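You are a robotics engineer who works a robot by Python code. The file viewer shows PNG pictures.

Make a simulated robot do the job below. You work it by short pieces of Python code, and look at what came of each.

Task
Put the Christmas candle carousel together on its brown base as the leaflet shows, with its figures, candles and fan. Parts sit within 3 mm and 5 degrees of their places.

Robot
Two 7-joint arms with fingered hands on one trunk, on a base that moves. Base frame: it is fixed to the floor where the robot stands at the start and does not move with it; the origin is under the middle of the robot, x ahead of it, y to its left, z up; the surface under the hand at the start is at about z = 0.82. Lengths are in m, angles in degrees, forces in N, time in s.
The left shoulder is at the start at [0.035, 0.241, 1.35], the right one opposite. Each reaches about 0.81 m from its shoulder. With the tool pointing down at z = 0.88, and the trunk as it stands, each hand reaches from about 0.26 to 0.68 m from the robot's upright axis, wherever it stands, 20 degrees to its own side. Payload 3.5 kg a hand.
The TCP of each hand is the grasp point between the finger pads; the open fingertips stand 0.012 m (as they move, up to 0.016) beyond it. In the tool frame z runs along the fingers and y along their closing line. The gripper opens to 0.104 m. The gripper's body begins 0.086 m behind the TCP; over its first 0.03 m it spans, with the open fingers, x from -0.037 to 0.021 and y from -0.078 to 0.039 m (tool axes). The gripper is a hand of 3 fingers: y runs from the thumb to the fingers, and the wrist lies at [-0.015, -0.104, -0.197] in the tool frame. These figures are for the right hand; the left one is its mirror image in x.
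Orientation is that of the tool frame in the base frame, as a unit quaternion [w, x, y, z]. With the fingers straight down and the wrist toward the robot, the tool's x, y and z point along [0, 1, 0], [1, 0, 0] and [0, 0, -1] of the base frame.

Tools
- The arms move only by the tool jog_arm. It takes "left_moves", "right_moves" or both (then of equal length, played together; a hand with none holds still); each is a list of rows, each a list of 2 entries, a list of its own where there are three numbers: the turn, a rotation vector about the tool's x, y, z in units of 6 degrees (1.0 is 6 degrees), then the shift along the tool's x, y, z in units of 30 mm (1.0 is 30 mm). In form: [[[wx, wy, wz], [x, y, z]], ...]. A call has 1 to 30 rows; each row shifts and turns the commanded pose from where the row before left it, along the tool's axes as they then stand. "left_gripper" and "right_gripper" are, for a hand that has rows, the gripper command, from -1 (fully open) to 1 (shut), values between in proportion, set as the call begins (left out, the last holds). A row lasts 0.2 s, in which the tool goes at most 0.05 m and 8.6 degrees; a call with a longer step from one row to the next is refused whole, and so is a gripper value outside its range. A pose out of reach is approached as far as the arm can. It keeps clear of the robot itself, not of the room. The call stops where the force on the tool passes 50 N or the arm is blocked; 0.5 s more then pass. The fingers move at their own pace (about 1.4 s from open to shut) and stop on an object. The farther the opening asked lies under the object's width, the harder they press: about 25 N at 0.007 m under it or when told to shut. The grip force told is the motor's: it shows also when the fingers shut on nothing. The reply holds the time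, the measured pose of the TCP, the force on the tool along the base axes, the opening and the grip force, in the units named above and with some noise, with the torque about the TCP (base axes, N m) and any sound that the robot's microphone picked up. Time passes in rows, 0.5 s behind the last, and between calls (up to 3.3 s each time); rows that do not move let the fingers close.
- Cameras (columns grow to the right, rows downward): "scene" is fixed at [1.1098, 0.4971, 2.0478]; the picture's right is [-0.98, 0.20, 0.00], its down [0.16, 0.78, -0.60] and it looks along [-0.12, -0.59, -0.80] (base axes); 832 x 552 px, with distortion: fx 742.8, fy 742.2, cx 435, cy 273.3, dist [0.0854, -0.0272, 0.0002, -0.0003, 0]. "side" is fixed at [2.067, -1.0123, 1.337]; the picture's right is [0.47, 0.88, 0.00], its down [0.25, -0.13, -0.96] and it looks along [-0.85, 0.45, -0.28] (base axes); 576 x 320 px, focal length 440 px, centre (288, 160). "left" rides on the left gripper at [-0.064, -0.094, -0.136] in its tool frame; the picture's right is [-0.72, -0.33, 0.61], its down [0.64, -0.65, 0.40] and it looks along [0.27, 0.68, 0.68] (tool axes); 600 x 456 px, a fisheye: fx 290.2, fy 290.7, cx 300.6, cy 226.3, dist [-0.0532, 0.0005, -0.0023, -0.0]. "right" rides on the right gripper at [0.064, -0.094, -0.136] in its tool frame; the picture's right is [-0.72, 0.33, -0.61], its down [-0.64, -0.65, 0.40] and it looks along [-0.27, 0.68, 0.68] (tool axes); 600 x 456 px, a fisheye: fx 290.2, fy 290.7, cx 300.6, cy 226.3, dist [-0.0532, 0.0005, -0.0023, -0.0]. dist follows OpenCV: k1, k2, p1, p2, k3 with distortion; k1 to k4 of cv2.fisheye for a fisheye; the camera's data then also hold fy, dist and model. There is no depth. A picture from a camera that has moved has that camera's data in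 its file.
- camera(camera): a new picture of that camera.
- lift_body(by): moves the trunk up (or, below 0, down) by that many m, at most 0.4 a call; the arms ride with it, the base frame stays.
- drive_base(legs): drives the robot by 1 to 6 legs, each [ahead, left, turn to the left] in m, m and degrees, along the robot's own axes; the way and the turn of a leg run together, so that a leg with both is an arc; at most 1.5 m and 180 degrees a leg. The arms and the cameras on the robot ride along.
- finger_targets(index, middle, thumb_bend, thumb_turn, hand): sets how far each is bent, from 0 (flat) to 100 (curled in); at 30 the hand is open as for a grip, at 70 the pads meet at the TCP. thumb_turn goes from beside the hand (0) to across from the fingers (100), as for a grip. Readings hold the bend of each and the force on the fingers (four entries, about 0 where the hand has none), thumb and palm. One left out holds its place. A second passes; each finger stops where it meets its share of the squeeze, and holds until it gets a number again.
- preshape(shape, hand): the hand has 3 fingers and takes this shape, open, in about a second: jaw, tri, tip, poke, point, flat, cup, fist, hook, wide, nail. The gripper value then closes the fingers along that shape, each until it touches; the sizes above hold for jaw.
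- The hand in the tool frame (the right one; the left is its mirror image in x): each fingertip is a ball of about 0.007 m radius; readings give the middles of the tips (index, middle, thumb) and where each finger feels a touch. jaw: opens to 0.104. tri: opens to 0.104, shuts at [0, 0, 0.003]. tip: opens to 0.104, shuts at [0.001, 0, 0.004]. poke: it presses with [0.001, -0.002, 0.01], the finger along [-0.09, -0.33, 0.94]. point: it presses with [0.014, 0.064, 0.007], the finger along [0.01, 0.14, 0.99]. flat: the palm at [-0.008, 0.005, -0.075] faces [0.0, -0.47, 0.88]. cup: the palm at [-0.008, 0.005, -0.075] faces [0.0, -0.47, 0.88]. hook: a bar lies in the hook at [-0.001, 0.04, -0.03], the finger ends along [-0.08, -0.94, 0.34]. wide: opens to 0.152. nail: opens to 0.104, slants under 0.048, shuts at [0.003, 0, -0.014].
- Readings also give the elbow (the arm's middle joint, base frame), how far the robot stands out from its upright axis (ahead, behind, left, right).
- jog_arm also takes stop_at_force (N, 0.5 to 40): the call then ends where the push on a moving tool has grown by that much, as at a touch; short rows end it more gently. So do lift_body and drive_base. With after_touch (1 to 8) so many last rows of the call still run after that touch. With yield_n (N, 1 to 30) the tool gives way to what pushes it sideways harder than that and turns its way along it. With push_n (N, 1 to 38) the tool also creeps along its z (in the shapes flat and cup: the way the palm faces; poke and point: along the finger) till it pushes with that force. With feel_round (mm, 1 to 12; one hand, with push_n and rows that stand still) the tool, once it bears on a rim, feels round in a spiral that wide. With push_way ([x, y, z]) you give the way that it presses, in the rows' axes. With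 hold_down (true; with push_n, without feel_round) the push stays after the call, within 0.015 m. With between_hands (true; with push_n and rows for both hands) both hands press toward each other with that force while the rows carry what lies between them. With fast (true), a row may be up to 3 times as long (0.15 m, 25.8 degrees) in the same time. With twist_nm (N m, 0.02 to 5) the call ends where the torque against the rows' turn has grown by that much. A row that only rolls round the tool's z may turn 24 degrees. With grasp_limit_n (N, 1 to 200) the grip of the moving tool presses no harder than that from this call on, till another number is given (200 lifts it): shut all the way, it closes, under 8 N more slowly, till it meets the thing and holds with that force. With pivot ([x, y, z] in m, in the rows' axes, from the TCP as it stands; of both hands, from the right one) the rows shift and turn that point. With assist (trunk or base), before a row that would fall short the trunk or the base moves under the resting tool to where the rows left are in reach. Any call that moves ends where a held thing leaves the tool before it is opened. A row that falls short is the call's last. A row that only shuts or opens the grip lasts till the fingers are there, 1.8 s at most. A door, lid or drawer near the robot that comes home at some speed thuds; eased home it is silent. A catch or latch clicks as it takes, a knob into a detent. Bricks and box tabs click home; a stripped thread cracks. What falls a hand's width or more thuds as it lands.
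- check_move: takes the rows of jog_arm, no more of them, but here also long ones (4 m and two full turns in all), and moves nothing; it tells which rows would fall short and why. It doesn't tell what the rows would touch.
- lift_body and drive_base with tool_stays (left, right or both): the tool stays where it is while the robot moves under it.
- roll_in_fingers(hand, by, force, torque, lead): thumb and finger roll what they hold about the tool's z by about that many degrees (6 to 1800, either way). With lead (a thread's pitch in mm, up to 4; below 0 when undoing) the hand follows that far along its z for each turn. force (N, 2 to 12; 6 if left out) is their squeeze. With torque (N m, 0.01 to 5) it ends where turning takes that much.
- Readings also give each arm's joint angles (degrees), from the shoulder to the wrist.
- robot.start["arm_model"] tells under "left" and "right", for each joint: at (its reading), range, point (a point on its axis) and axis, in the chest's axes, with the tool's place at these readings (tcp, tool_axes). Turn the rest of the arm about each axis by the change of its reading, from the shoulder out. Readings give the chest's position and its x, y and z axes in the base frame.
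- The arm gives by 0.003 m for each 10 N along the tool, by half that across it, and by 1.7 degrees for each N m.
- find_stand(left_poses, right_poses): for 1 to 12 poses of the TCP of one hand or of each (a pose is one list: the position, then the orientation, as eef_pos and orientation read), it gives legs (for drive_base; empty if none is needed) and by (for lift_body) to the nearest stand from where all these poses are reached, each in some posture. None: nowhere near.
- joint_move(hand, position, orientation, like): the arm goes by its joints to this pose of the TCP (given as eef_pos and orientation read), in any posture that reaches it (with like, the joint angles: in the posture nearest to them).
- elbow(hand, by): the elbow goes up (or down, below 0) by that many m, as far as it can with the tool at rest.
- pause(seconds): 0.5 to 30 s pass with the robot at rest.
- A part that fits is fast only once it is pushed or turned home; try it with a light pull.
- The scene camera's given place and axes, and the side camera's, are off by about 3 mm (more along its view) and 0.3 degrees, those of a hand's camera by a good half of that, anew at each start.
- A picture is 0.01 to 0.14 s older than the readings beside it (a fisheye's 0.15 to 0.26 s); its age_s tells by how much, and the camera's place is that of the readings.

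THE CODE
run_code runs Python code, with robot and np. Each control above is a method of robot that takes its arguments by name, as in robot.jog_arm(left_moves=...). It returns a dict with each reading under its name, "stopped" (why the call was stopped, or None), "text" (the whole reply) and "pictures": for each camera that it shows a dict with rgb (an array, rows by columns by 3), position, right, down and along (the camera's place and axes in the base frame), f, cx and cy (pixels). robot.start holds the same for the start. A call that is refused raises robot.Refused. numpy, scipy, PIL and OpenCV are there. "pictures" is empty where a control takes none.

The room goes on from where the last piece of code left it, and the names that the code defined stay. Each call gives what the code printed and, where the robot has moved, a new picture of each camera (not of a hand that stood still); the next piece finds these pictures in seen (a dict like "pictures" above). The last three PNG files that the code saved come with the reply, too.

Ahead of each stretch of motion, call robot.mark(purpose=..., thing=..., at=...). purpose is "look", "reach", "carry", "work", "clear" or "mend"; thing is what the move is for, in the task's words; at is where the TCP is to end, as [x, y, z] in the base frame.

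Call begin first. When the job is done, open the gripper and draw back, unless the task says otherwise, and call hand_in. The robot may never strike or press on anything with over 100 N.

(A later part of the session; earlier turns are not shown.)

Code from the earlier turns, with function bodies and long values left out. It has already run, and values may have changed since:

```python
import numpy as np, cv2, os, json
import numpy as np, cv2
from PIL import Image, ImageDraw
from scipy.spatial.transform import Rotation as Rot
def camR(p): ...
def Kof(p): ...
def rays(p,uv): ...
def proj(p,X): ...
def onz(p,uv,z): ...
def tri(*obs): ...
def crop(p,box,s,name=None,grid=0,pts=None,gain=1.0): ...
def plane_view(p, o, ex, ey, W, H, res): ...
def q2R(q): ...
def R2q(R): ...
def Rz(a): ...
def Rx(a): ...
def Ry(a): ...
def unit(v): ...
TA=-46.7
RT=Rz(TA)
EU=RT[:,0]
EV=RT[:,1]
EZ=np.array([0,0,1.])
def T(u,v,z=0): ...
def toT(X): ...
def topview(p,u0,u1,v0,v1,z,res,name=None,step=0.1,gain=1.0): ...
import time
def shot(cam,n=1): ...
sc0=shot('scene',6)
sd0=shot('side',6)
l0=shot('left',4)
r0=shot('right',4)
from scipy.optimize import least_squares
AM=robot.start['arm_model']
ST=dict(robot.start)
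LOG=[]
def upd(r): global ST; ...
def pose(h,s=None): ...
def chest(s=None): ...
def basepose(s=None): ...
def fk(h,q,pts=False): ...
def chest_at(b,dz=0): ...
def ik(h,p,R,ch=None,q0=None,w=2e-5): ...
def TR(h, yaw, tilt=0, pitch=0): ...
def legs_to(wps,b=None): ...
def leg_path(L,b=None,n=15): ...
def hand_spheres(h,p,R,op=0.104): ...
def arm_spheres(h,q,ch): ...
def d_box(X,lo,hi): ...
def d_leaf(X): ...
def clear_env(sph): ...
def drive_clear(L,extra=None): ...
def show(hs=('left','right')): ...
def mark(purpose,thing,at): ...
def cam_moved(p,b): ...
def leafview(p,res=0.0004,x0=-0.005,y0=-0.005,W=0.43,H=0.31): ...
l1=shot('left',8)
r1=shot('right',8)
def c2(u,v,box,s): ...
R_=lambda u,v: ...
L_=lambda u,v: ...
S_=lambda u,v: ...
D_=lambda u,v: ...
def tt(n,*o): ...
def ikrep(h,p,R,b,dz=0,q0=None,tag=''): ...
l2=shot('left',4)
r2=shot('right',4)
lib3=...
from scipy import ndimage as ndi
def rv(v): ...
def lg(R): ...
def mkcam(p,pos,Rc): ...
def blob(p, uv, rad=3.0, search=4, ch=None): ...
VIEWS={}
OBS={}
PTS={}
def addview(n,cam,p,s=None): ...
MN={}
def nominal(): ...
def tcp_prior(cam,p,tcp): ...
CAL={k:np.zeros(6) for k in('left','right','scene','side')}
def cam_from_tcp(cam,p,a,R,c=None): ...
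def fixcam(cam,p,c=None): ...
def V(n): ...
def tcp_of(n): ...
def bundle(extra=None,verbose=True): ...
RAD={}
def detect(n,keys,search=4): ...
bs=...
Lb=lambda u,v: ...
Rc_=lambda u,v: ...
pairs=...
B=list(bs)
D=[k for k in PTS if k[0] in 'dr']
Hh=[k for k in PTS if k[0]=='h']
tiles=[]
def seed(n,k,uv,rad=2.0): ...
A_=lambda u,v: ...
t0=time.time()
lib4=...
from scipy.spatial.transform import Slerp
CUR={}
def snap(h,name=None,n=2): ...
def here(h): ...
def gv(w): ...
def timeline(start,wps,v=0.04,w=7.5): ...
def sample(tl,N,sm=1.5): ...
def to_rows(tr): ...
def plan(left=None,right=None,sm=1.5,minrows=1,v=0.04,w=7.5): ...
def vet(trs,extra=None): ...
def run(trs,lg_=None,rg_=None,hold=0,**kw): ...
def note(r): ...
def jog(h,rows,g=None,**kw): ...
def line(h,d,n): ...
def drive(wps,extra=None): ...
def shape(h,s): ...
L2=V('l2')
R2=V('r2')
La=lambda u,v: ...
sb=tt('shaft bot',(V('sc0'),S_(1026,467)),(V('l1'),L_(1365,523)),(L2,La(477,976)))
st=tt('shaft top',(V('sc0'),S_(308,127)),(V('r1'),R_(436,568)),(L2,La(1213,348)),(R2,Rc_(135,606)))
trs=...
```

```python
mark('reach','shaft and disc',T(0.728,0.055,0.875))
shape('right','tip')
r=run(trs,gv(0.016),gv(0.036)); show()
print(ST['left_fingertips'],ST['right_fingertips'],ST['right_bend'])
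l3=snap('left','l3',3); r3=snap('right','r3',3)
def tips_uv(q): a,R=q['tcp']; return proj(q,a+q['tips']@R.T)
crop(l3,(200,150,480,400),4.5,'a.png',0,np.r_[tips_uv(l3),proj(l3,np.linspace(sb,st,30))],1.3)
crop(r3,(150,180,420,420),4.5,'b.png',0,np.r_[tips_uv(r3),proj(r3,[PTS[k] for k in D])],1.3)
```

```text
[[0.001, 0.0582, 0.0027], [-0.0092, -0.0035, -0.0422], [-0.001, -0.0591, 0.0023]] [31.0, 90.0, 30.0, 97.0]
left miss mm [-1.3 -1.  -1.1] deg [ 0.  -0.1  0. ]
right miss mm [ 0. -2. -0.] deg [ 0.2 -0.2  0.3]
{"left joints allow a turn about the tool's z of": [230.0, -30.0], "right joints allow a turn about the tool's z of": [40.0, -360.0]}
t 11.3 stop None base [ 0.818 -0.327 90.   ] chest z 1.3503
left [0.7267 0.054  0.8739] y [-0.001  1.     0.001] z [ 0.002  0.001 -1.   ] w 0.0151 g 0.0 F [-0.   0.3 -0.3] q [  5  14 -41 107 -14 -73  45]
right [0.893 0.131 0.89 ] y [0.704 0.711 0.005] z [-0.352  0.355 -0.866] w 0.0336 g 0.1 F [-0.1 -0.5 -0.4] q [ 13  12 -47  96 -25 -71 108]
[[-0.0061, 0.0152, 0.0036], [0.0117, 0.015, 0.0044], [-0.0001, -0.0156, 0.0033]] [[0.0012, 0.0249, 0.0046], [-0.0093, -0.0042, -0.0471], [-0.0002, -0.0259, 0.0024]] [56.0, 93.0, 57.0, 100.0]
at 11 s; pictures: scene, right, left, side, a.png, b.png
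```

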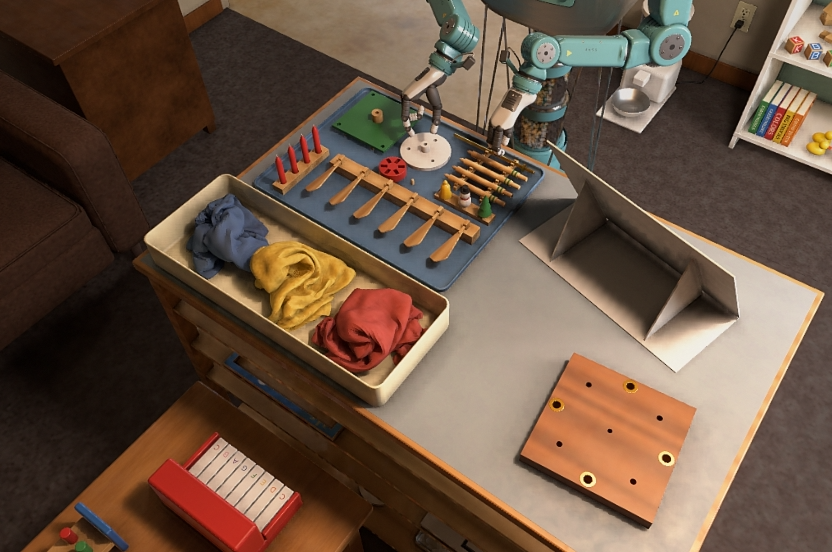

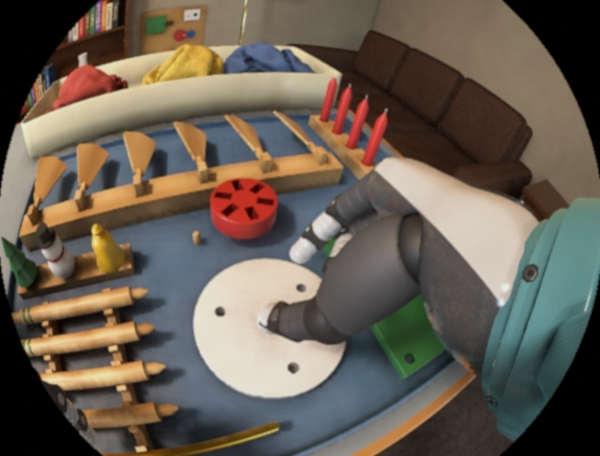

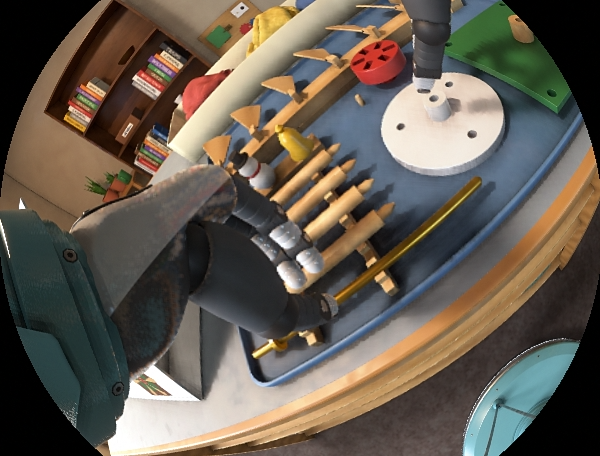

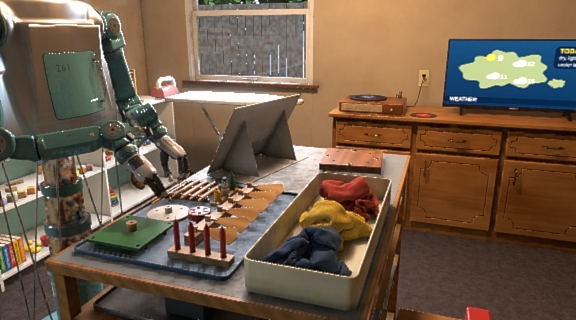

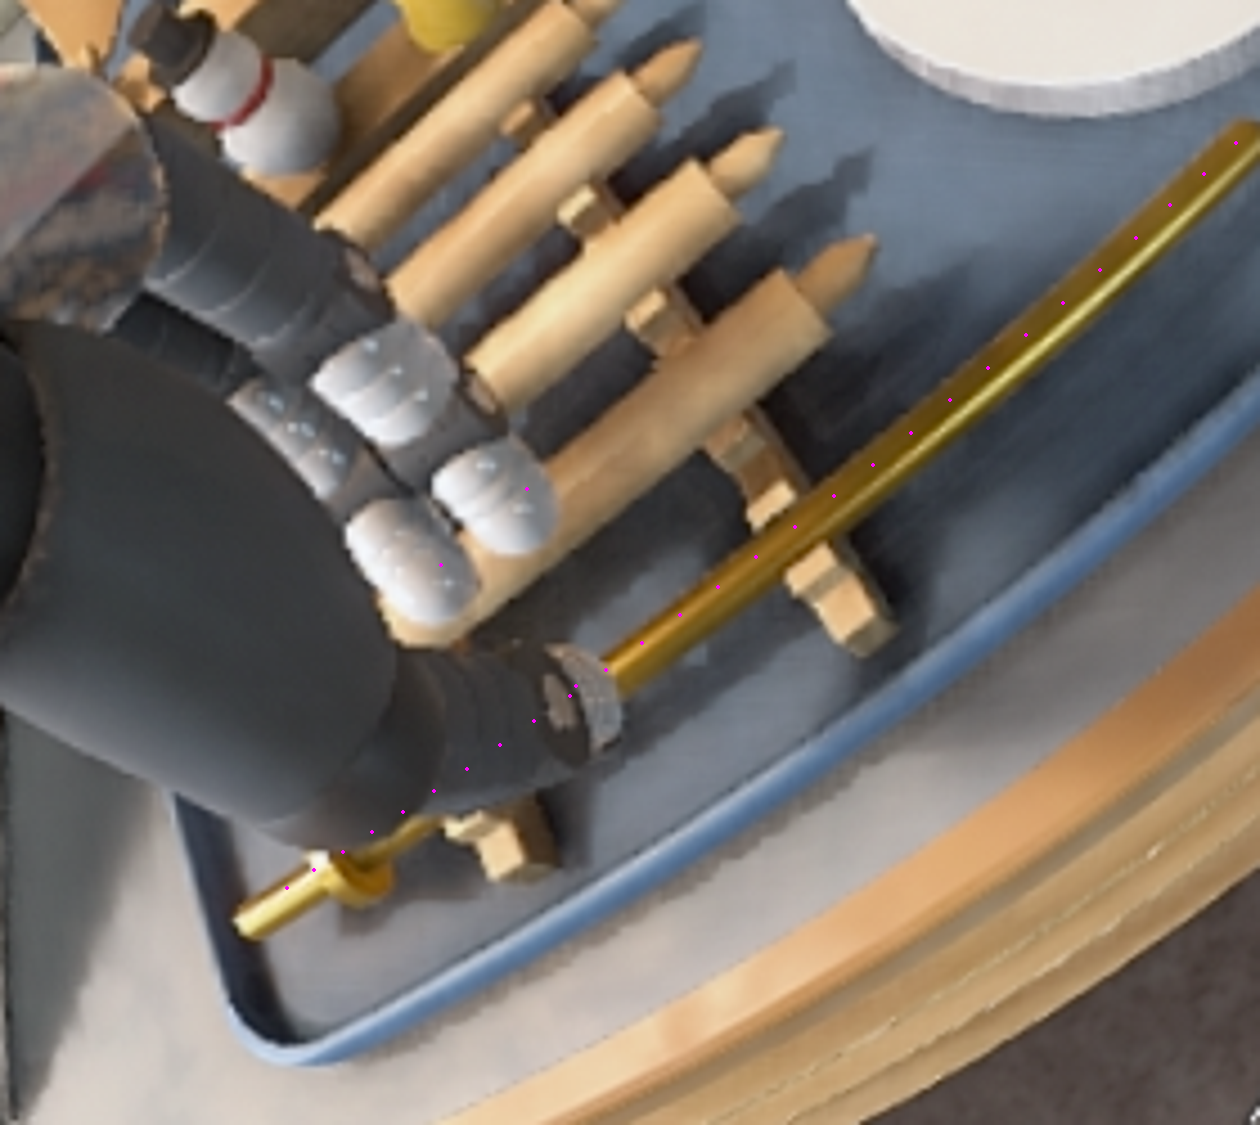

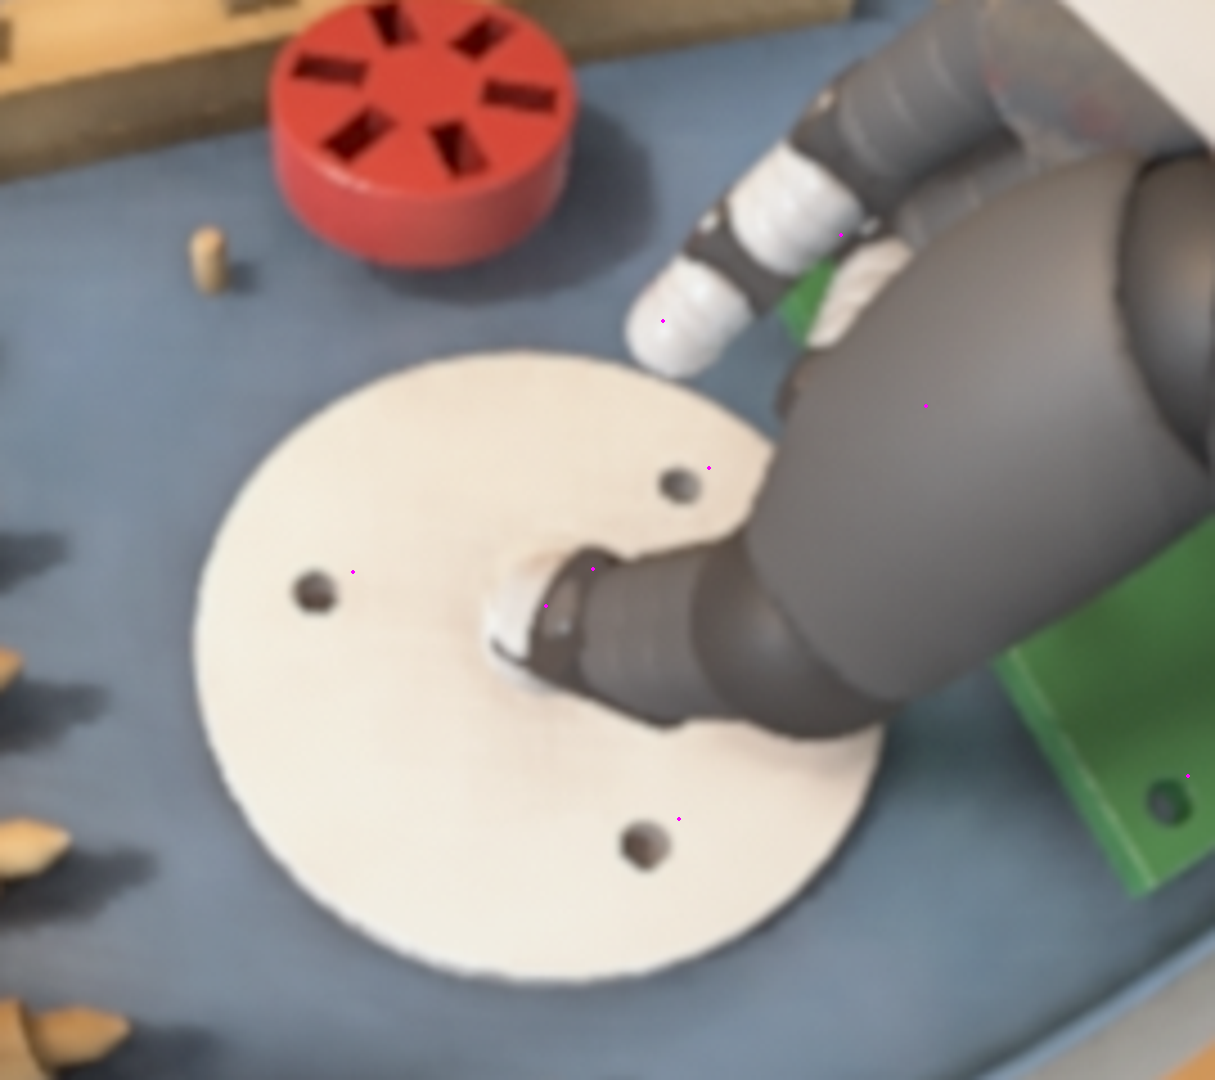

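```python
def seedv(n,k,uv,rad):
    b=blob(VIEWS[n]['p'],uv,rad,2.5,0 if k[0] in 'bh' else (1 if k[0]=='r' else None)); OBS[n][k]=np.array(uv) if b is None else b
Rb=lambda u,v:c2(u,v,(150,180),4.5)
for k,uv in {'d150':(314,592),'d30':(679,485),'d270':(645,845),'r225':(1168,802)}.items(): seedv('r3',k,Rb(*uv),5)
for k,uv in {'h150':(330,69),'h90':(393,24),'h30':(480,38),'h330':(519,96),'h270':(459,149),'h210':(358,135)}.items(): seedv('r3',k,Rb(*uv),7)
print(detect('l3',['d0','d150','d270','r225','r0'],6))
print({k:(OBS['l3'][k]-proj(l3,PTS[k])).round(1) for k in OBS['l3']})
for h,q in(('left',l3),('right',r3)):
    a,R=pose(h); print(h,R.T@(q['raw']['position']-a)-MN[h][0]); a2,B_=fk(h,ST[h+'_joint angles']); cp,cR=chest(); print('fk-read',(cp+cR@a2-a)@RT,np.degrees(lg(cR@B_@R.T)))
bundle()
for k in ['b0','d0','d30','d150','d270','r225']: print(k,toT(PTS[k]).round(4))
```

```text
['d0', 'd150', 'd270', 'r225']
{'d0': array([ 8.2, -5.8]), 'd150': array([-7.3,  8.3]), 'd270': array([-7. ,  9.2]), 'r225': array([-3.8,  7.3])}
left [-0.0007 -0.0005  0.0002]
fk-read [-0.0004  0.0015  0.0003] [0.0965 0.1298 0.0734]
right [ 0.0015 -0.0004  0.0019]
fk-read [-0.0017  0.0003 -0.0005] [0.0028 0.0725 0.103 ]
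sc0 14 rms 0.11 worst d150 0.27 
sd0 9 rms 0.14 worst r315 0.28 
l0 5 rms 0.07 worst bp2 0.15 [ 0.1 -0.1  0.2]
r0 5 rms 0.06 worst bp2 0.10 [-0.1 -0.  -0.1]
r1 6 rms 0.23 worst d0 0.57 [ 0.2 -1.1  0.7]
l2 14 rms 0.15 worst d270 0.34 [-4.9  5.1 -0.5]
r2 14 rms 0.12 worst d0 0.26 [-1.7  1.9 -0.1]
l3 4 rms 6.79 worst d0 14.14 [ 2.2 -1.6  0.6]
r3 10 rms 0.09 worst h330 0.21 [ 1.  -0.3 -0.8]
left [ 0.8  1.8 -2.3] [-0.13  0.2  -0.2 ] sd [1.2 1.4 1.4] [0.13 0.15 0.12]
right [0.8 1.5 0.8] [0.05 0.02 0.08] sd [1.1 1.2 1.3] [0.12 0.11 0.1 ]
scene [1.2 4.  2.3] [-0.03 -0.11 -0.05] sd [3.6 2.6 3.2] [0.11 0.15 0.11]
side [ 5.3 -1.5  0.9] [-0.08 -0.22 -0.17] sd [3.9 3.1 3.3] [0.2  0.16 0.14]
b0 [0.2036 0.5376 0.8501]
d0 [0.887  0.1346 0.8506]
d30 [0.921  0.1545 0.8324]
d150 [0.851  0.1548 0.8323]
d270 [0.8859 0.094  0.832 ]
r225 [0.9693 0.0584 0.8416]
at 11 s; pictures: none, as the robot has not moved
```

```python
OBS['l3'].pop('d0'); print(detect('l3',['d0','r0','d30']+Hh[:0],3))
for s in [robot.start]+LOG:
    cp,cR=chest(s); b=basepose(s); print(s['clock'],b.round(4),(Rz(-b[2])@(toT(cp)-[b[0],b[1],0])).round(4),np.degrees(lg(Rz(-b[2]-TA)@cR)).round(2))
# same left picture: reply of the drive vs later ones
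print(os.listdir('pics')[-5:], sorted(os.listdir('pics'))[-40:])
bundle()
print({k:(OBS['l3'][k]-proj(V('l3'),PTS[k])).round(1) for k in OBS['l3']})
crop(V('l3'),(340,0,580,190),5,'a.png',0,list(OBS['l3'].values()))
```

```text
['d0', 'd30']
0.0 [-0.2774  0.0245 46.9   ] [ 0.0143 -0.0022  1.3499] [ 0.    2.34 -0.2 ]
5.6 [ 0.4228 -0.3344 91.9   ] [0.0205 0.003  1.3512] [-0.04  2.36  0.04]
7.9 [ 0.8185 -0.3265 90.    ] [ 0.0167 -0.0009  1.3512] [0.07 2.34 0.08]
8.8 [ 0.8185 -0.3265 90.    ] [0.0167 0.0011 1.3505] [0.01 2.34 0.07]
11.3 [ 0.8185 -0.3265 90.    ] [0.0168 0.0015 1.3503] [-0.01  2.35  0.07]
['000_right.json', '000_side.png', '031_right.json', '045_right.png', '069_right.png'] ['056_right.json', '056_right.png', '057_right.json', '057_right.png', '058_left.json', '058_left.png', '058_right.json', '058_right.png', '058_scene.json', '058_scene.png', '058_side.json', '058_side.png', '060_left.json', '060_left.png', '060_right.json', '060_right.png', '060_scene.json', '060_scene.png', '060_side.json', '060_side.png', '063_left.json', '063_left.png', '064_left.json', '064_left.png', '065_left.json', '065_left.png', '066_right.json', '066_right.png', '067_right.json', '067_right.png', '068_right.json', '068_right.png', '069_left.json', '069_left.png', '069_right.json', '069_right.png', '069_scene.json', '069_scene.png', '069_side.json', '069_side.png']
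sc0 14 rms 0.08 worst d150 0.20 
sd0 9 rms 0.13 worst r315 0.26 
l0 5 rms 0.07 worst bp2 0.15 [ 0.1 -0.1  0.1]
r0 5 rms 0.06 worst bp2 0.11 [-0.1 -0.  -0.1]
r1 6 rms 0.14 worst d0 0.33 [ 0.2 -1.1  0.6]
l2 14 rms 0.11 worst h330 0.23 [-5.1  5.3 -0.5]
r2 14 rms 0.09 worst r0 0.20 [-1.8  2.1 -0.1]
l3 5 rms 0.07 worst d0 0.13 [ 2.8 -1.8  0.6]
r3 10 rms 0.09 worst h330 0.24 [ 0.9 -0.3 -0.8]
left [ 0.6  1.7 -2.3] [-0.15  0.26 -0.17] sd [1.3 1.4 1.4] [0.13 0.15 0.12]
right [0.8 1.5 0.7] [0.07 0.03 0.07] sd [1.1 1.2 1.3] [0.12 0.11 0.1 ]
scene [0.9 4.2 1.9] [-0.05 -0.1  -0.04] sd [3.5 2.6 3.2] [0.11 0.15 0.11]
side [ 5.6 -1.5  0.8] [-0.09 -0.21 -0.18] sd [4.  3.1 3.3] [0.2  0.16 0.14]
{'d150': array([-0.1,  0. ]), 'd270': array([0., 0.]), 'r225': array([0.1, 0.1]), 'd0': array([-0.1,  0.1]), 'd30': array([-0., -0.])}
at 11 s; pictures: a.png
```

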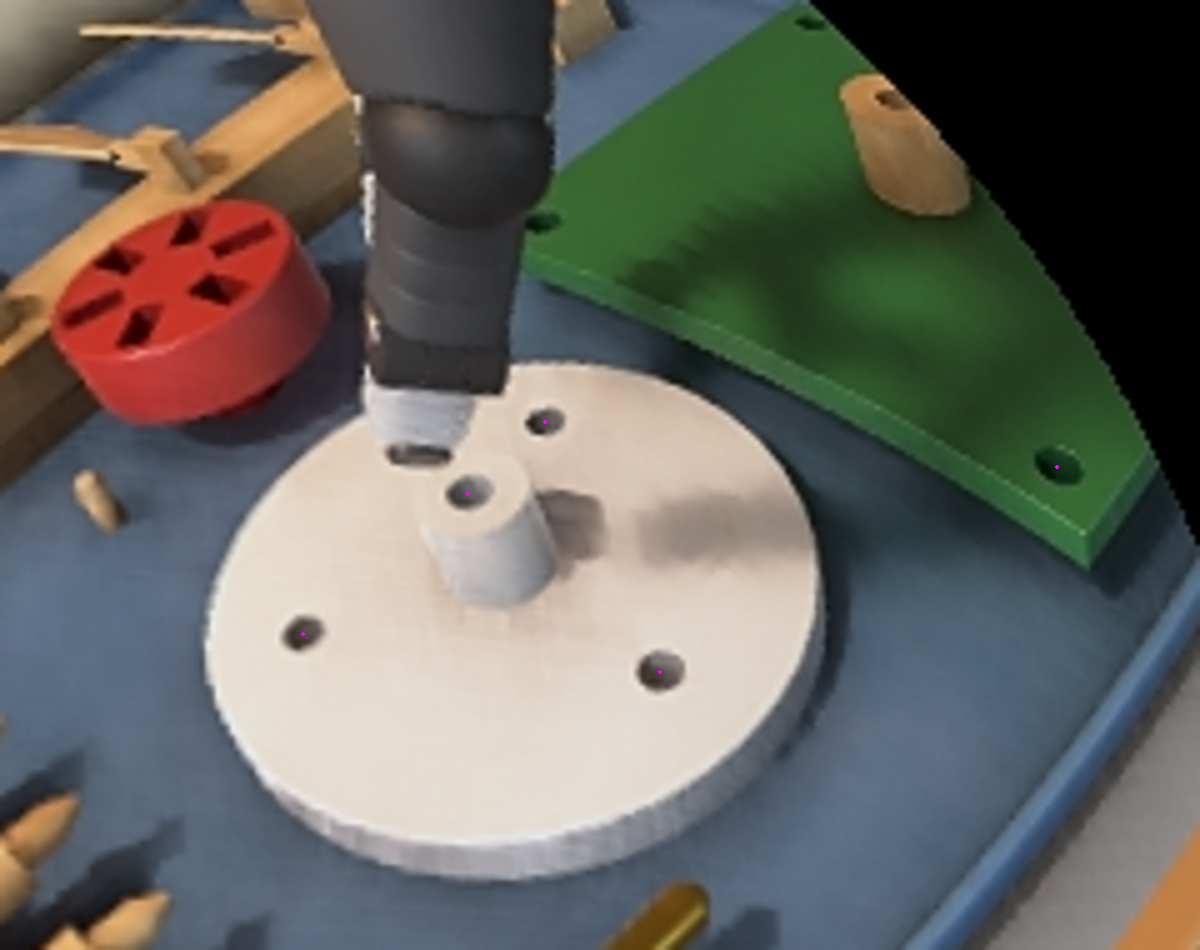

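```python
l3b=snap('left','l3b',3); r3b=snap('right','r3b',3)
for n,m in(('l3','l3b'),('r3','r3b')):
    print(VIEWS[n]['p']['age_s'],VIEWS[m]['p']['age_s'],VIEWS[n]['p']['position']-VIEWS[m]['p']['position'])
    for k,uv in OBS[n].items(): seedv(m,k,uv,4 if n=='l3' else (7 if k[0]=='h' else 5))
    print({k:(OBS[m][k]-OBS[n][k]).round(2).tolist() for k in OBS[n]})
print(l2['age_s'],r2['age_s'],l1['age_s'],r1['age_s'])
print(open('pics/069_left.json').read())
```

```text
0.253 0.253 [0. 0. 0.]
{'d150': [0.0, -0.0], 'd270': [0.0, -0.0], 'r225': [0.01, -0.03], 'd0': [-0.01, 0.0], 'd30': [-0.01, 0.0]}
0.211 0.211 [0. 0. 0.]
{'d150': [-0.0, -0.0], 'd30': [-0.01, -0.0], 'd270': [-0.0, 0.01], 'r225': [-0.02, -0.02], 'h150': [0.0, 0.0], 'h90': [-0.01, -0.01], 'h30': [-0.01, 0.02], 'h330': [-0.01, 0.0], 'h270': [0.0, 0.0], 'h210': [-0.0, -0.0]}
0.258 0.216 0.254 0.212
{"position": [0.6852, -0.8207, 1.0096], "right": [0.2577, -0.7471, -0.6127], "down": [-0.9148, 0.0155, -0.4037], "along": [0.3111, 0.6645, -0.6795], "f": 290.2, "cx": 300.6, "cy": 226.3, "fy": 290.7, "dist": [-0.0532, 0.0005, -0.0023, -0.0], "model": "fisheye", "age_s": 0.253}
at 11 s; pictures: none, as the robot has not moved
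```

```python
for n in('l3b','r3b'): VIEWS.pop(n); OBS.pop(n)
lib3=lib3.replace("r+=[D[n][:3]/0.0006,D[n][3:]/np.radians(0.08)]","r+=[D[n][:3]/VIEWS[n].get('sp',0.0006),D[n][3:]/np.radians(VIEWS[n].get('sa',0.08))]")
src=lib3[lib3.index('def bundle'):lib3.index('RAD={}')]; exec(src)
for n in('l1','r1','l2','r2'): VIEWS[n]['sp']=np.array([0.008,0.008,0.0008]); VIEWS[n]['sa']=np.array([0.15,0.15,0.5])
for n in('l3','r3'): VIEWS[n]['sp']=np.array([0.0007,0.0007,0.0015])
VIEWS['l3']['tips']=l3['tips']; VIEWS['r3']['tips']=r3['tips']
for n,h in(('l0','left'),('r0','right')): VIEWS[n]['tips']=np.array(robot.start[h+'_fingertips'])
bundle()
for k in ['b0','d0','d30','d150','d270','r225']: print(k,toT(PTS[k]).round(4))
def sph_out(q,X,r,n=24):
    d=unit(X-q['position']); a=unit(np.cross(d,[0.1,0.2,1])); b=np.cross(d,a); t=np.linspace(0,2*np.pi,n,endpoint=False)
    return X+r*(np.outer(np.cos(t),a)+np.outer(np.sin(t),b))
tiles=[]
for n,i in(('l3',0),('l3',1),('l3',2),('l0',0),('l0',2),('r3',0),('r3',2),('r0',0),('r0',1),('r0',2)):
    q=V(n); a,R=tcp_of(n); X=a+R@VIEWS[n]['tips'][i]; u,v=proj(q,X).round().astype(int)
    tiles.append(np.array(crop(q,(u-22,v-22,u+22,v+22),6,None,0,proj(q,sph_out(q,X,0.007)),1.3)))
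Image.fromarray(np.vstack([np.hstack(tiles[:5]),np.hstack(tiles[5:])])).save('a.png')
```

```text
sc0 14 rms 0.07 worst d150 0.17 
sd0 9 rms 0.11 worst r135 0.21 
l0 5 rms 0.07 worst bp3 0.10 [0.1 0.1 0.2]
r0 5 rms 0.05 worst bp1 0.08 [-0.1 -0.1 -0.1]
r1 6 rms 0.12 worst d0 0.25 [-0.5 -1.8  0. ]
l2 14 rms 0.09 worst h330 0.27 [-8.5  7.9 -0.4]
r2 14 rms 0.08 worst r135 0.18 [-5.   5.6 -0.2]
l3 5 rms 0.05 worst d0 0.10 [ 0.1 -0.1  1.2]
r3 10 rms 0.08 worst h330 0.26 [-0.   0.   0.1]
left [ 0.1  0.8 -1.1] [-0.08  0.04 -0.05] sd [1.2 1.3 1.4] [0.13 0.13 0.12]
right [-0.4 -0.9  1.5] [ 0.09 -0.03  0.07] sd [1.2 1.2 1.3] [0.13 0.12 0.12]
scene [-0.4  1.5  0.4] [-0.04 -0.01 -0.09] sd [3.5 2.5 3.1] [0.11 0.14 0.11]
side [ 0.8 -0.4  0.4] [-0.16 -0.16 -0.15] sd [3.3 3.  3.2] [0.21 0.15 0.14]
b0 [0.2025 0.5335 0.8501]
d0 [0.8836 0.1314 0.8511]
d30 [0.9183 0.151  0.8334]
d150 [0.8488 0.1512 0.8333]
d270 [0.8835 0.0908 0.8332]
r225 [0.9663 0.0555 0.8427]
at 11 s; pictures: a.png
```

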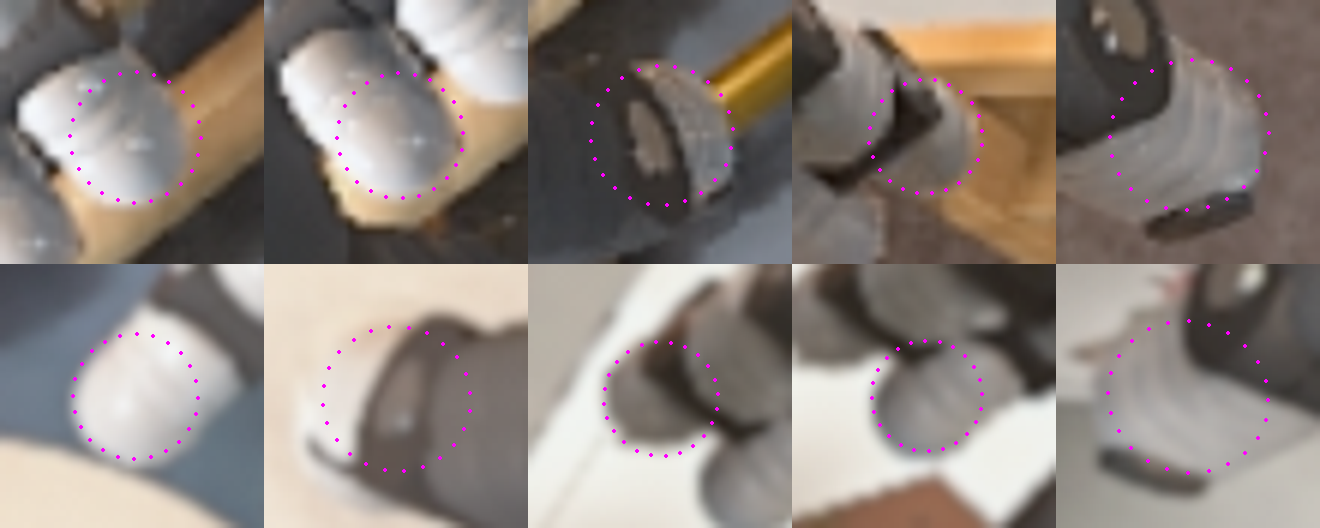

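```python
lib5 = r'''
def chan(q,kind):
    a=q['rgb'].astype(np.float32); R,G,B=a[...,0],a[...,1],a[...,2]; S=R+G+B+30
    if kind=='rgb': return np.log(a+12)*60
    return {'warm':(R-B)/S*400,'brass':(G-B)/(G+B+20)*300,'lum':np.log(S)*100,'dark':-np.log(S)*100,'red':(R-G)/S*400,'green':(G-R)/S*400,'white':B,'gold':(G/(R+10))*300}[kind]
def cyl_pts(q,o,d,segs,step=0.003):
    # segs: (s0,s1,r0,r1) along the axis; gives outline points and outward 3D normals
    P=[];N=[]
    for s0,s1,r0,r1 in segs:
        n=max(2,int(abs(s1-s0)/step)+1) if len(segs[0])==4 else 2
        s=np.linspace(s0,s1,n); r=np.linspace(r0,r1,n); X=o+np.outer(s,d); v=X-q['position']; m=np.cross(d,v); m/=np.linalg.norm(m,axis=1)[:,None]
        for sg in(1,-1): P.append(X+sg*m*r[:,None]); N.append(sg*m)
    return np.vstack(P),np.vstack(N),np.tile(d,(sum(len(x) for x in P),1))
def basis(d):
    a=unit(np.cross(d,[0.3,0.5,0.81]) if abs(d@np.array([0.3,0.5,0.81]))<0.9 else np.cross(d,[1,0,0])); return a,np.cross(d,a)
def circ_pts(c,ex,ey,r,a0=0,a1=360,n=24):
    t=np.radians(np.linspace(a0,a1,n,endpoint=(a1-a0)<360)); N=np.outer(np.cos(t),ex)+np.outer(np.sin(t),ey)
    return c+r*N,N,np.outer(-np.sin(t),ex)+np.outer(np.cos(t),ey)
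def rim_pts(q,c,d,r,far,span=120,n=9):
    # near or far arc of a circle round axis d
    v=c-q['position']; ex=unit(v-(v@d)*d)*(1 if far else -1); return circ_pts(c,ex,np.cross(d,ex),r,-span/2,span/2,n)
def seg_pts(A,B,nrm,n=12):
    return np.linspace(A,B,n),np.tile(nrm,(n,1)),np.tile(unit(B-A),(n,1))
def cat(*xs): return tuple(np.vstack([x[i] for x in xs]) for i in range(3))
def edge_search(q,img,P,N,Tn,w,mask=None,thr=3.0):
    uv=proj(q,P); t=proj(q,P+1e-4*Tn)-uv; t/=np.linalg.norm(t,axis=1)[:,None]+1e-12; n=np.c_[-t[:,1],t[:,0]]
    sg=np.sign((n*(proj(q,P+1e-4*N)-uv)).sum(1)); n*=np.where(sg==0,1,sg)[:,None]
    s=np.arange(-w-1,w+1.01,0.25); pr=0
    for k in(-1,0,1):
        G=(uv+k*t)[:,None,:]+s[None,:,None]*n[:,None,:]; pr=pr+cv2.remap(img,G[...,0].astype(np.float32),G[...,1].astype(np.float32),cv2.INTER_LINEAR)/3
    g=-ndi.gaussian_filter1d(pr,2.4,axis=1,order=1)*4
    if g.ndim==3: g=np.linalg.norm(g,axis=2)
    g=g[:,4:-4]; s=s[4:-4]; i=(g*np.exp(-.5*(s/(1.2*w))**2)).argmax(1); ok=(i>0)&(i<len(s)-1); i=np.clip(i,1,len(s)-2); j=np.arange(len(i))
    a,b,c=g[j,i-1],g[j,i],g[j,i+1]; off=s[i]+0.25*np.clip((a-c)/(2*(a-2*b+c)-1e-9),-1,1); ok&=b>thr
    H,W=img.shape[:2]; ok&=(uv[:,0]>3)&(uv[:,0]<W-4)&(uv[:,1]>3)&(uv[:,1]<H-4)
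    if mask is not None: ok&=mask(q,P,uv)
    return uv+off[:,None]*n,n,ok
def fit(items,x0,sig,ws=(4,2.5,1.5),mask=None,quiet=False,prior0=None):
    # items: (view, kind, fn(x,view)->(P,N,T) [,weight])
    x=np.array(x0,float); sig=np.array(sig,float); ims=[chan(it[0],it[1]) for it in items]; xp=x.copy() if prior0 is None else np.array(prior0)
    for w in ws:
        E=[edge_search(it[0],im,*it[2](x,it[0]),w*(0.6 if it[0].get('model')!='fisheye' and w>2 else 1),mask) for it,im in zip(items,ims)]
        def parts(x): return [((proj(it[0],it[2](x,it[0])[0])-e[0])*e[1]).sum(1)[e[2]] for it,e in zip(items,E)]
        def f(x): return np.concatenate([p/0.4*(it[3] if len(it)>3 else 1) for p,it in zip(parts(x),items)]+[(x-xp)/sig])
        s=least_squares(f,x,x_scale=sig,loss='cauchy',f_scale=1.5,max_nfev=30); x=s.x
    sd=np.sqrt(np.diag(np.linalg.pinv(s.jac.T@s.jac)))
    if not quiet: print('fit',['%d/%d %.2f'%((np.abs(p)<0.8).sum(),len(e[2]),np.median(np.abs(p)) if len(p) else 0) for p,e in zip(parts(x),E)])
    return x,sd
def hand_mask(q,P,uv):
    # hides what the camera's own hand covers (thumb and palm), by a rough model
    if 'tips' not in q: return np.ones(len(P),bool)
    a,R=q['tcp']; m=np.array([1 if q['hand']=='right' else -1,1,1]); th=q['tips'][2]*m; ok=np.ones(len(P),bool)
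    chain=[(th,.0085),(th+[0,-0.010,-0.013],.0105),(np.array([-0.002,-0.043+0.17*(th[1]+0.016),-0.034]),.0145),(np.array([0.0,-0.040,-0.062]),.021),(np.array([0,-0.025,-0.09]),.028),(np.array([0,0.02,-0.075]),.026)]
    v=P-q['position']; L=np.linalg.norm(v,axis=1); v=v/L[:,None]
    for (c0,r0),(c1,r1) in zip(chain[:-1],chain[1:]):
        for s in np.linspace(0,1,5):
            c=a+R@((c0+(c1-c0)*s)*m)-q['position']; t=v@c; ok&=~((np.linalg.norm(c-t[:,None]*v,axis=1)<r0+(r1-r0)*s)&(t<L+0.004))
    return ok
def overlay(items,x,name='a.png',size=520,mask=None,gain=1.2,pad=12):
    gs={}
    for it in items:
        P=it[2](x,it[0])[0]; uv=proj(it[0],P)
        if mask is not None: uv=uv[mask(it[0],P,uv)]
        gs.setdefault(id(it[0]),[it[0],[]])[1].append(uv)
    tiles=[]
    for q,u in gs.values():
        u=np.vstack(u); H,W=q['rgb'].shape[:2]; u=u[(u[:,0]>0)&(u[:,0]<W)&(u[:,1]>0)&(u[:,1]<H)]
        if not len(u): continue
        c=(u.min(0)+u.max(0))/2; h=int((u.max(0)-u.min(0)).max()/2+pad); c=c.astype(int)
        tiles.append(np.array(crop(q,(c[0]-h,c[1]-h,c[0]+h,c[1]+h),size/(2*h),None,0,u,gain).resize((size,size))))
    Image.fromarray(np.hstack(tiles)).save(name)
def VV(n):
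    q=V(n); v=VIEWS[n]
    if 'tips' in v: q['tips']=v['tips']; q['tcp']=tcp_of(n); q['hand']=v['cam']
    return q
'''
open('lib5.py','w').write(lib5); exec(lib5)
SC=V('sc0'); L3=VV('l3'); R3=VV('r3'); L2=V('l2'); R2=V('r2')
def shaft_fn(s0,s1):
    def fn(x,q):
        o=T(0.72,x[0],x[1]); d=unit(EU+x[2]*EV+x[3]*EZ); return cyl_pts(q,o,d,[(s0,s1,x[4],x[4])])
    return fn
its=[(L3,'brass',shaft_fn(0.04,0.125)),(L3,'brass',shaft_fn(-0.083,-0.068)),(L2,'brass',shaft_fn(-0.05,0.125)),(R3,'brass',shaft_fn(0.06,0.125)),(R2,'brass',shaft_fn(-0.05,0.125)),(SC,'brass',shaft_fn(-0.05,0.125))]
x,sd=fit(its,[0.055,0.839,0,0,0.003],[.003,.003,.02,.02,.001],mask=hand_mask); print(x,sd); SH=x
overlay(its,x,size=380,mask=hand_mask)
Lc=lambda u,v:c2(u,v,(200,150),4.5)
sb=tt('shaft bot',(SC,S_(1026,467)),(L3,Lc(245,925)),(L2,La(477,976)))
st=tt('shaft top',(SC,S_(308,127)),(L3,c2(692,897,(340,0),5)),(L2,La(1213,348)),(R2,Rc_(135,606)))
tt('collar',(SC,S_(935,425)),(L3,Lc(352,868)),(L2,La(572,908)))
def pil_fn(x,q):
    o=T(0.72,x[0],x[1]); d=unit(EU+x[2]*EV+x[3]*EZ); return cyl_pts(q,o,d,[(-0.035,0.055,x[4],x[4])])
PIL=[]
for v0 in(0.087,0.118,0.149,0.180):
    x,sd=fit([(L2,'warm',pil_fn),(R2,'warm',pil_fn),(SC,'warm',pil_fn),(R3,'warm',pil_fn)],[v0,0.841,0,0,0.0075],[.003,.003,.02,.02,.001]); print(x); PIL.append(x)
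print(toT(tcp_of('l3')[0]),toT(here('left')[0]))
```

```text
fit ['52/58 0.36', '0/12 0.00', '110/118 0.33', '37/44 0.31', '100/118 0.28', '82/118 0.56']
[ 0.0551  0.8386 -0.0118  0.0045  0.0036] [0.0001 0.0002 0.0012 0.0027 0.    ]
shaft bot [0.6344 0.0548 0.8418] [[0.5, -0.1], [0.2, -1.2], [0.4, 0.0]]
shaft top [0.8542 0.0543 0.8398] [[0.4, 0.2], [0.9, -0.5], [0.3, -0.2], [0.3, -0.5]]
collar [0.6613 0.0541 0.8404] [[0.5, 0.0], [-0.5, -1.6], [0.9, 0.2]]
fit ['53/62 0.19', '43/62 0.42', '48/62 0.15', '19/62 0.77']
[ 0.086   0.8427 -0.0081  0.0001  0.0092]
fit ['49/62 0.28', '37/62 0.56', '47/62 0.27', '30/62 0.67']
[0.1165 0.8433 0.002  0.0021 0.0092]
fit ['49/62 0.23', '40/62 0.46', '46/62 0.34', '28/62 0.73']
[0.1476 0.8429 0.0038 0.0007 0.0093]
fit ['53/62 0.23', '40/62 0.69', '40/62 0.18', '55/62 0.41']
[ 0.1778  0.8432  0.0026 -0.0056  0.0086]
[0.7271 0.0538 0.875 ] [0.7269 0.0537 0.8738]
at 11 s; pictures: a.png
```

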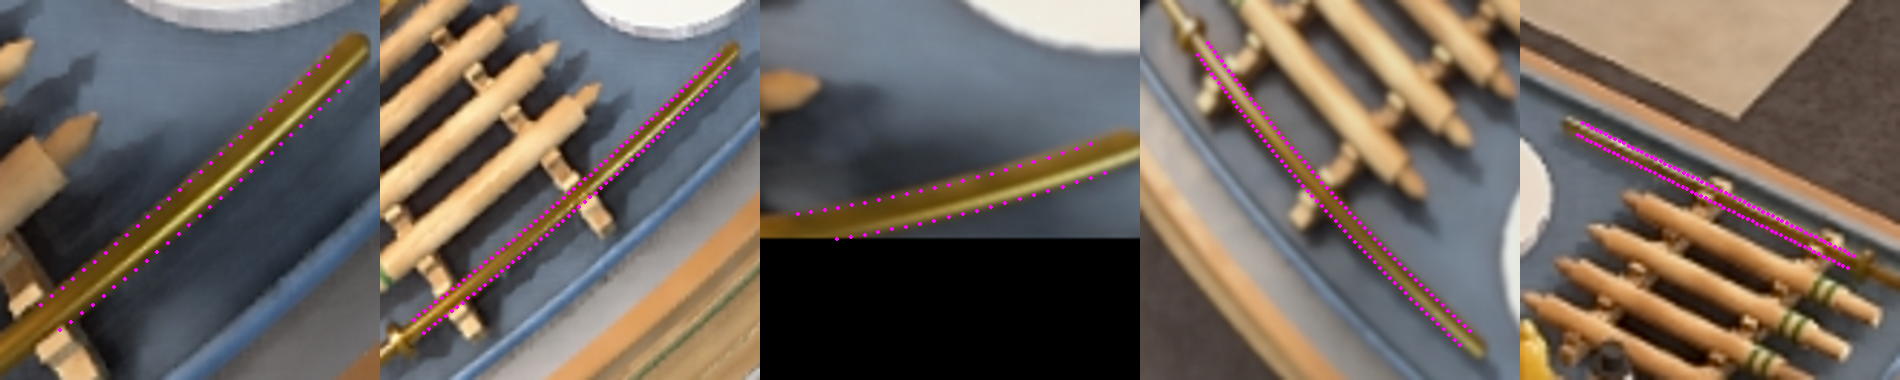

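```python
Rd=TR('right',45,30); gp=T(0.8836,0.1313,0.8440)-Rd@np.array([0.0005,-0.0005,0.0035])
trs=plan(left=[(T(0.723,0.0541,0.868),TR('left',89.6),0.006),(T(0.723,0.0541,0.8418),None,0.008)],right=[(gp+[0,0,0.03],Rd,0.008),(gp,None,0.008)],sm=1)
mark('reach','shaft and disc',T(0.723,0.0541,0.8418))
r=run(trs,gv(0.0115),None,hold=1,stop_at_force=4); show()
l4=snap('left','l4',2); r4=snap('right','r4',2); VIEWS['l4']['tips']=l4['tips']; VIEWS['r4']['tips']=r4['tips']
print(l4['tips'],r4['tips'],ST['left_finger forces'],ST['right_finger forces'])
print(detect('l4',['d150','d270','r225'],4),detect('r4',['d150','d270','d30']+Hh,4))
print({n:{k:(OBS[n][k]-proj(V(n),PTS[k])).round(1).tolist() for k in OBS[n]} for n in('l4','r4')})
A=np.hstack([np.array(crop(l4,(240,220,400,360),4,None,0,None,1.3)),np.array(crop(r4,(210,210,370,350),4,None,0,None,1.0)),np.array(crop(l4,(390,0,550,140),4,None,0,None,1.0))]); Image.fromarray(A).save('a.png')
```

```text
left miss mm [-0.2  1.  10.3] deg [ 0.2 -0.1  0.1]
right miss mm [ 0.4 -1.2  8.7] deg [-0.1  0.2 -0.2]
{'left_touch': [None, [0.0108, 0.0295, 0.0022], None], "left joints allow a turn about the tool's z of": [230.0, -30.0], "right joints allow a turn about the tool's z of": [30.0, -360.0], 'stopped in row 7 (left hand)': "the force on the tool changed by as much as was asked; the commanded pose now lies on the row's line, as far along as the tool got"}
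STOPPED stopped in row 7 (left hand): the force on the tool changed by as much as was asked; the commanded pose now lies on the row's line, as far along as the tool got
t 13.7 stop stopped in row 7 (left hand): the force on the tool changed by as much as was asked; the commanded pose now lies on the row's line, as far along as the tool got base [ 0.818 -0.327 90.   ] chest z 1.3503
left [0.7228 0.0551 0.8521] y [0.006 1.    0.003] z [ 0.001  0.003 -1.   ] w 0.0106 g 0.1 F [ 0.1 -0.4  1.6] q [  4  14 -41 103 -14 -68  46]
right [0.8859 0.1289 0.8555] y [ 0.709  0.705 -0.004] z [-0.356  0.353 -0.865] w 0.0336 g 0.0 F [ 0.5 -0.6  1. ] q [ 12   9 -47  88 -28 -66 112]
[[-0.006   0.0126  0.0043]
 [ 0.011   0.0118  0.0043]
 [-0.0001 -0.014   0.0034]] [[ 0.0012  0.0249  0.0046]
 [-0.0093 -0.0042 -0.0471]
 [-0.0002 -0.0259  0.0024]] [0.1, 1.0, 0.1, 0.0, 0.1, 0.1] [0.1, 0.0, 0.0, 0.0, 0.0, 0.0]
['d150', 'd270', 'r225'] ['d150', 'd270', 'd30', 'h90', 'h30', 'h330', 'h270', 'h210', 'h150']
{'l4': {'d150': [-1.5, -0.8], 'd270': [-2.0, -2.2], 'r225': [-1.3, -0.7]}, 'r4': {'d150': [1.8, 0.8], 'd270': [2.6, -0.7], 'd30': [2.0, 0.9], 'h90': [1.3, -0.0], 'h30': [0.6, 0.6], 'h330': [0.5, -0.1], 'h270': [1.4, -0.1], 'h210': [1.4, -0.1], 'h150': [0.8, -0.1]}}
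at 14 s; pictures: scene, right, left, side, a.png
```

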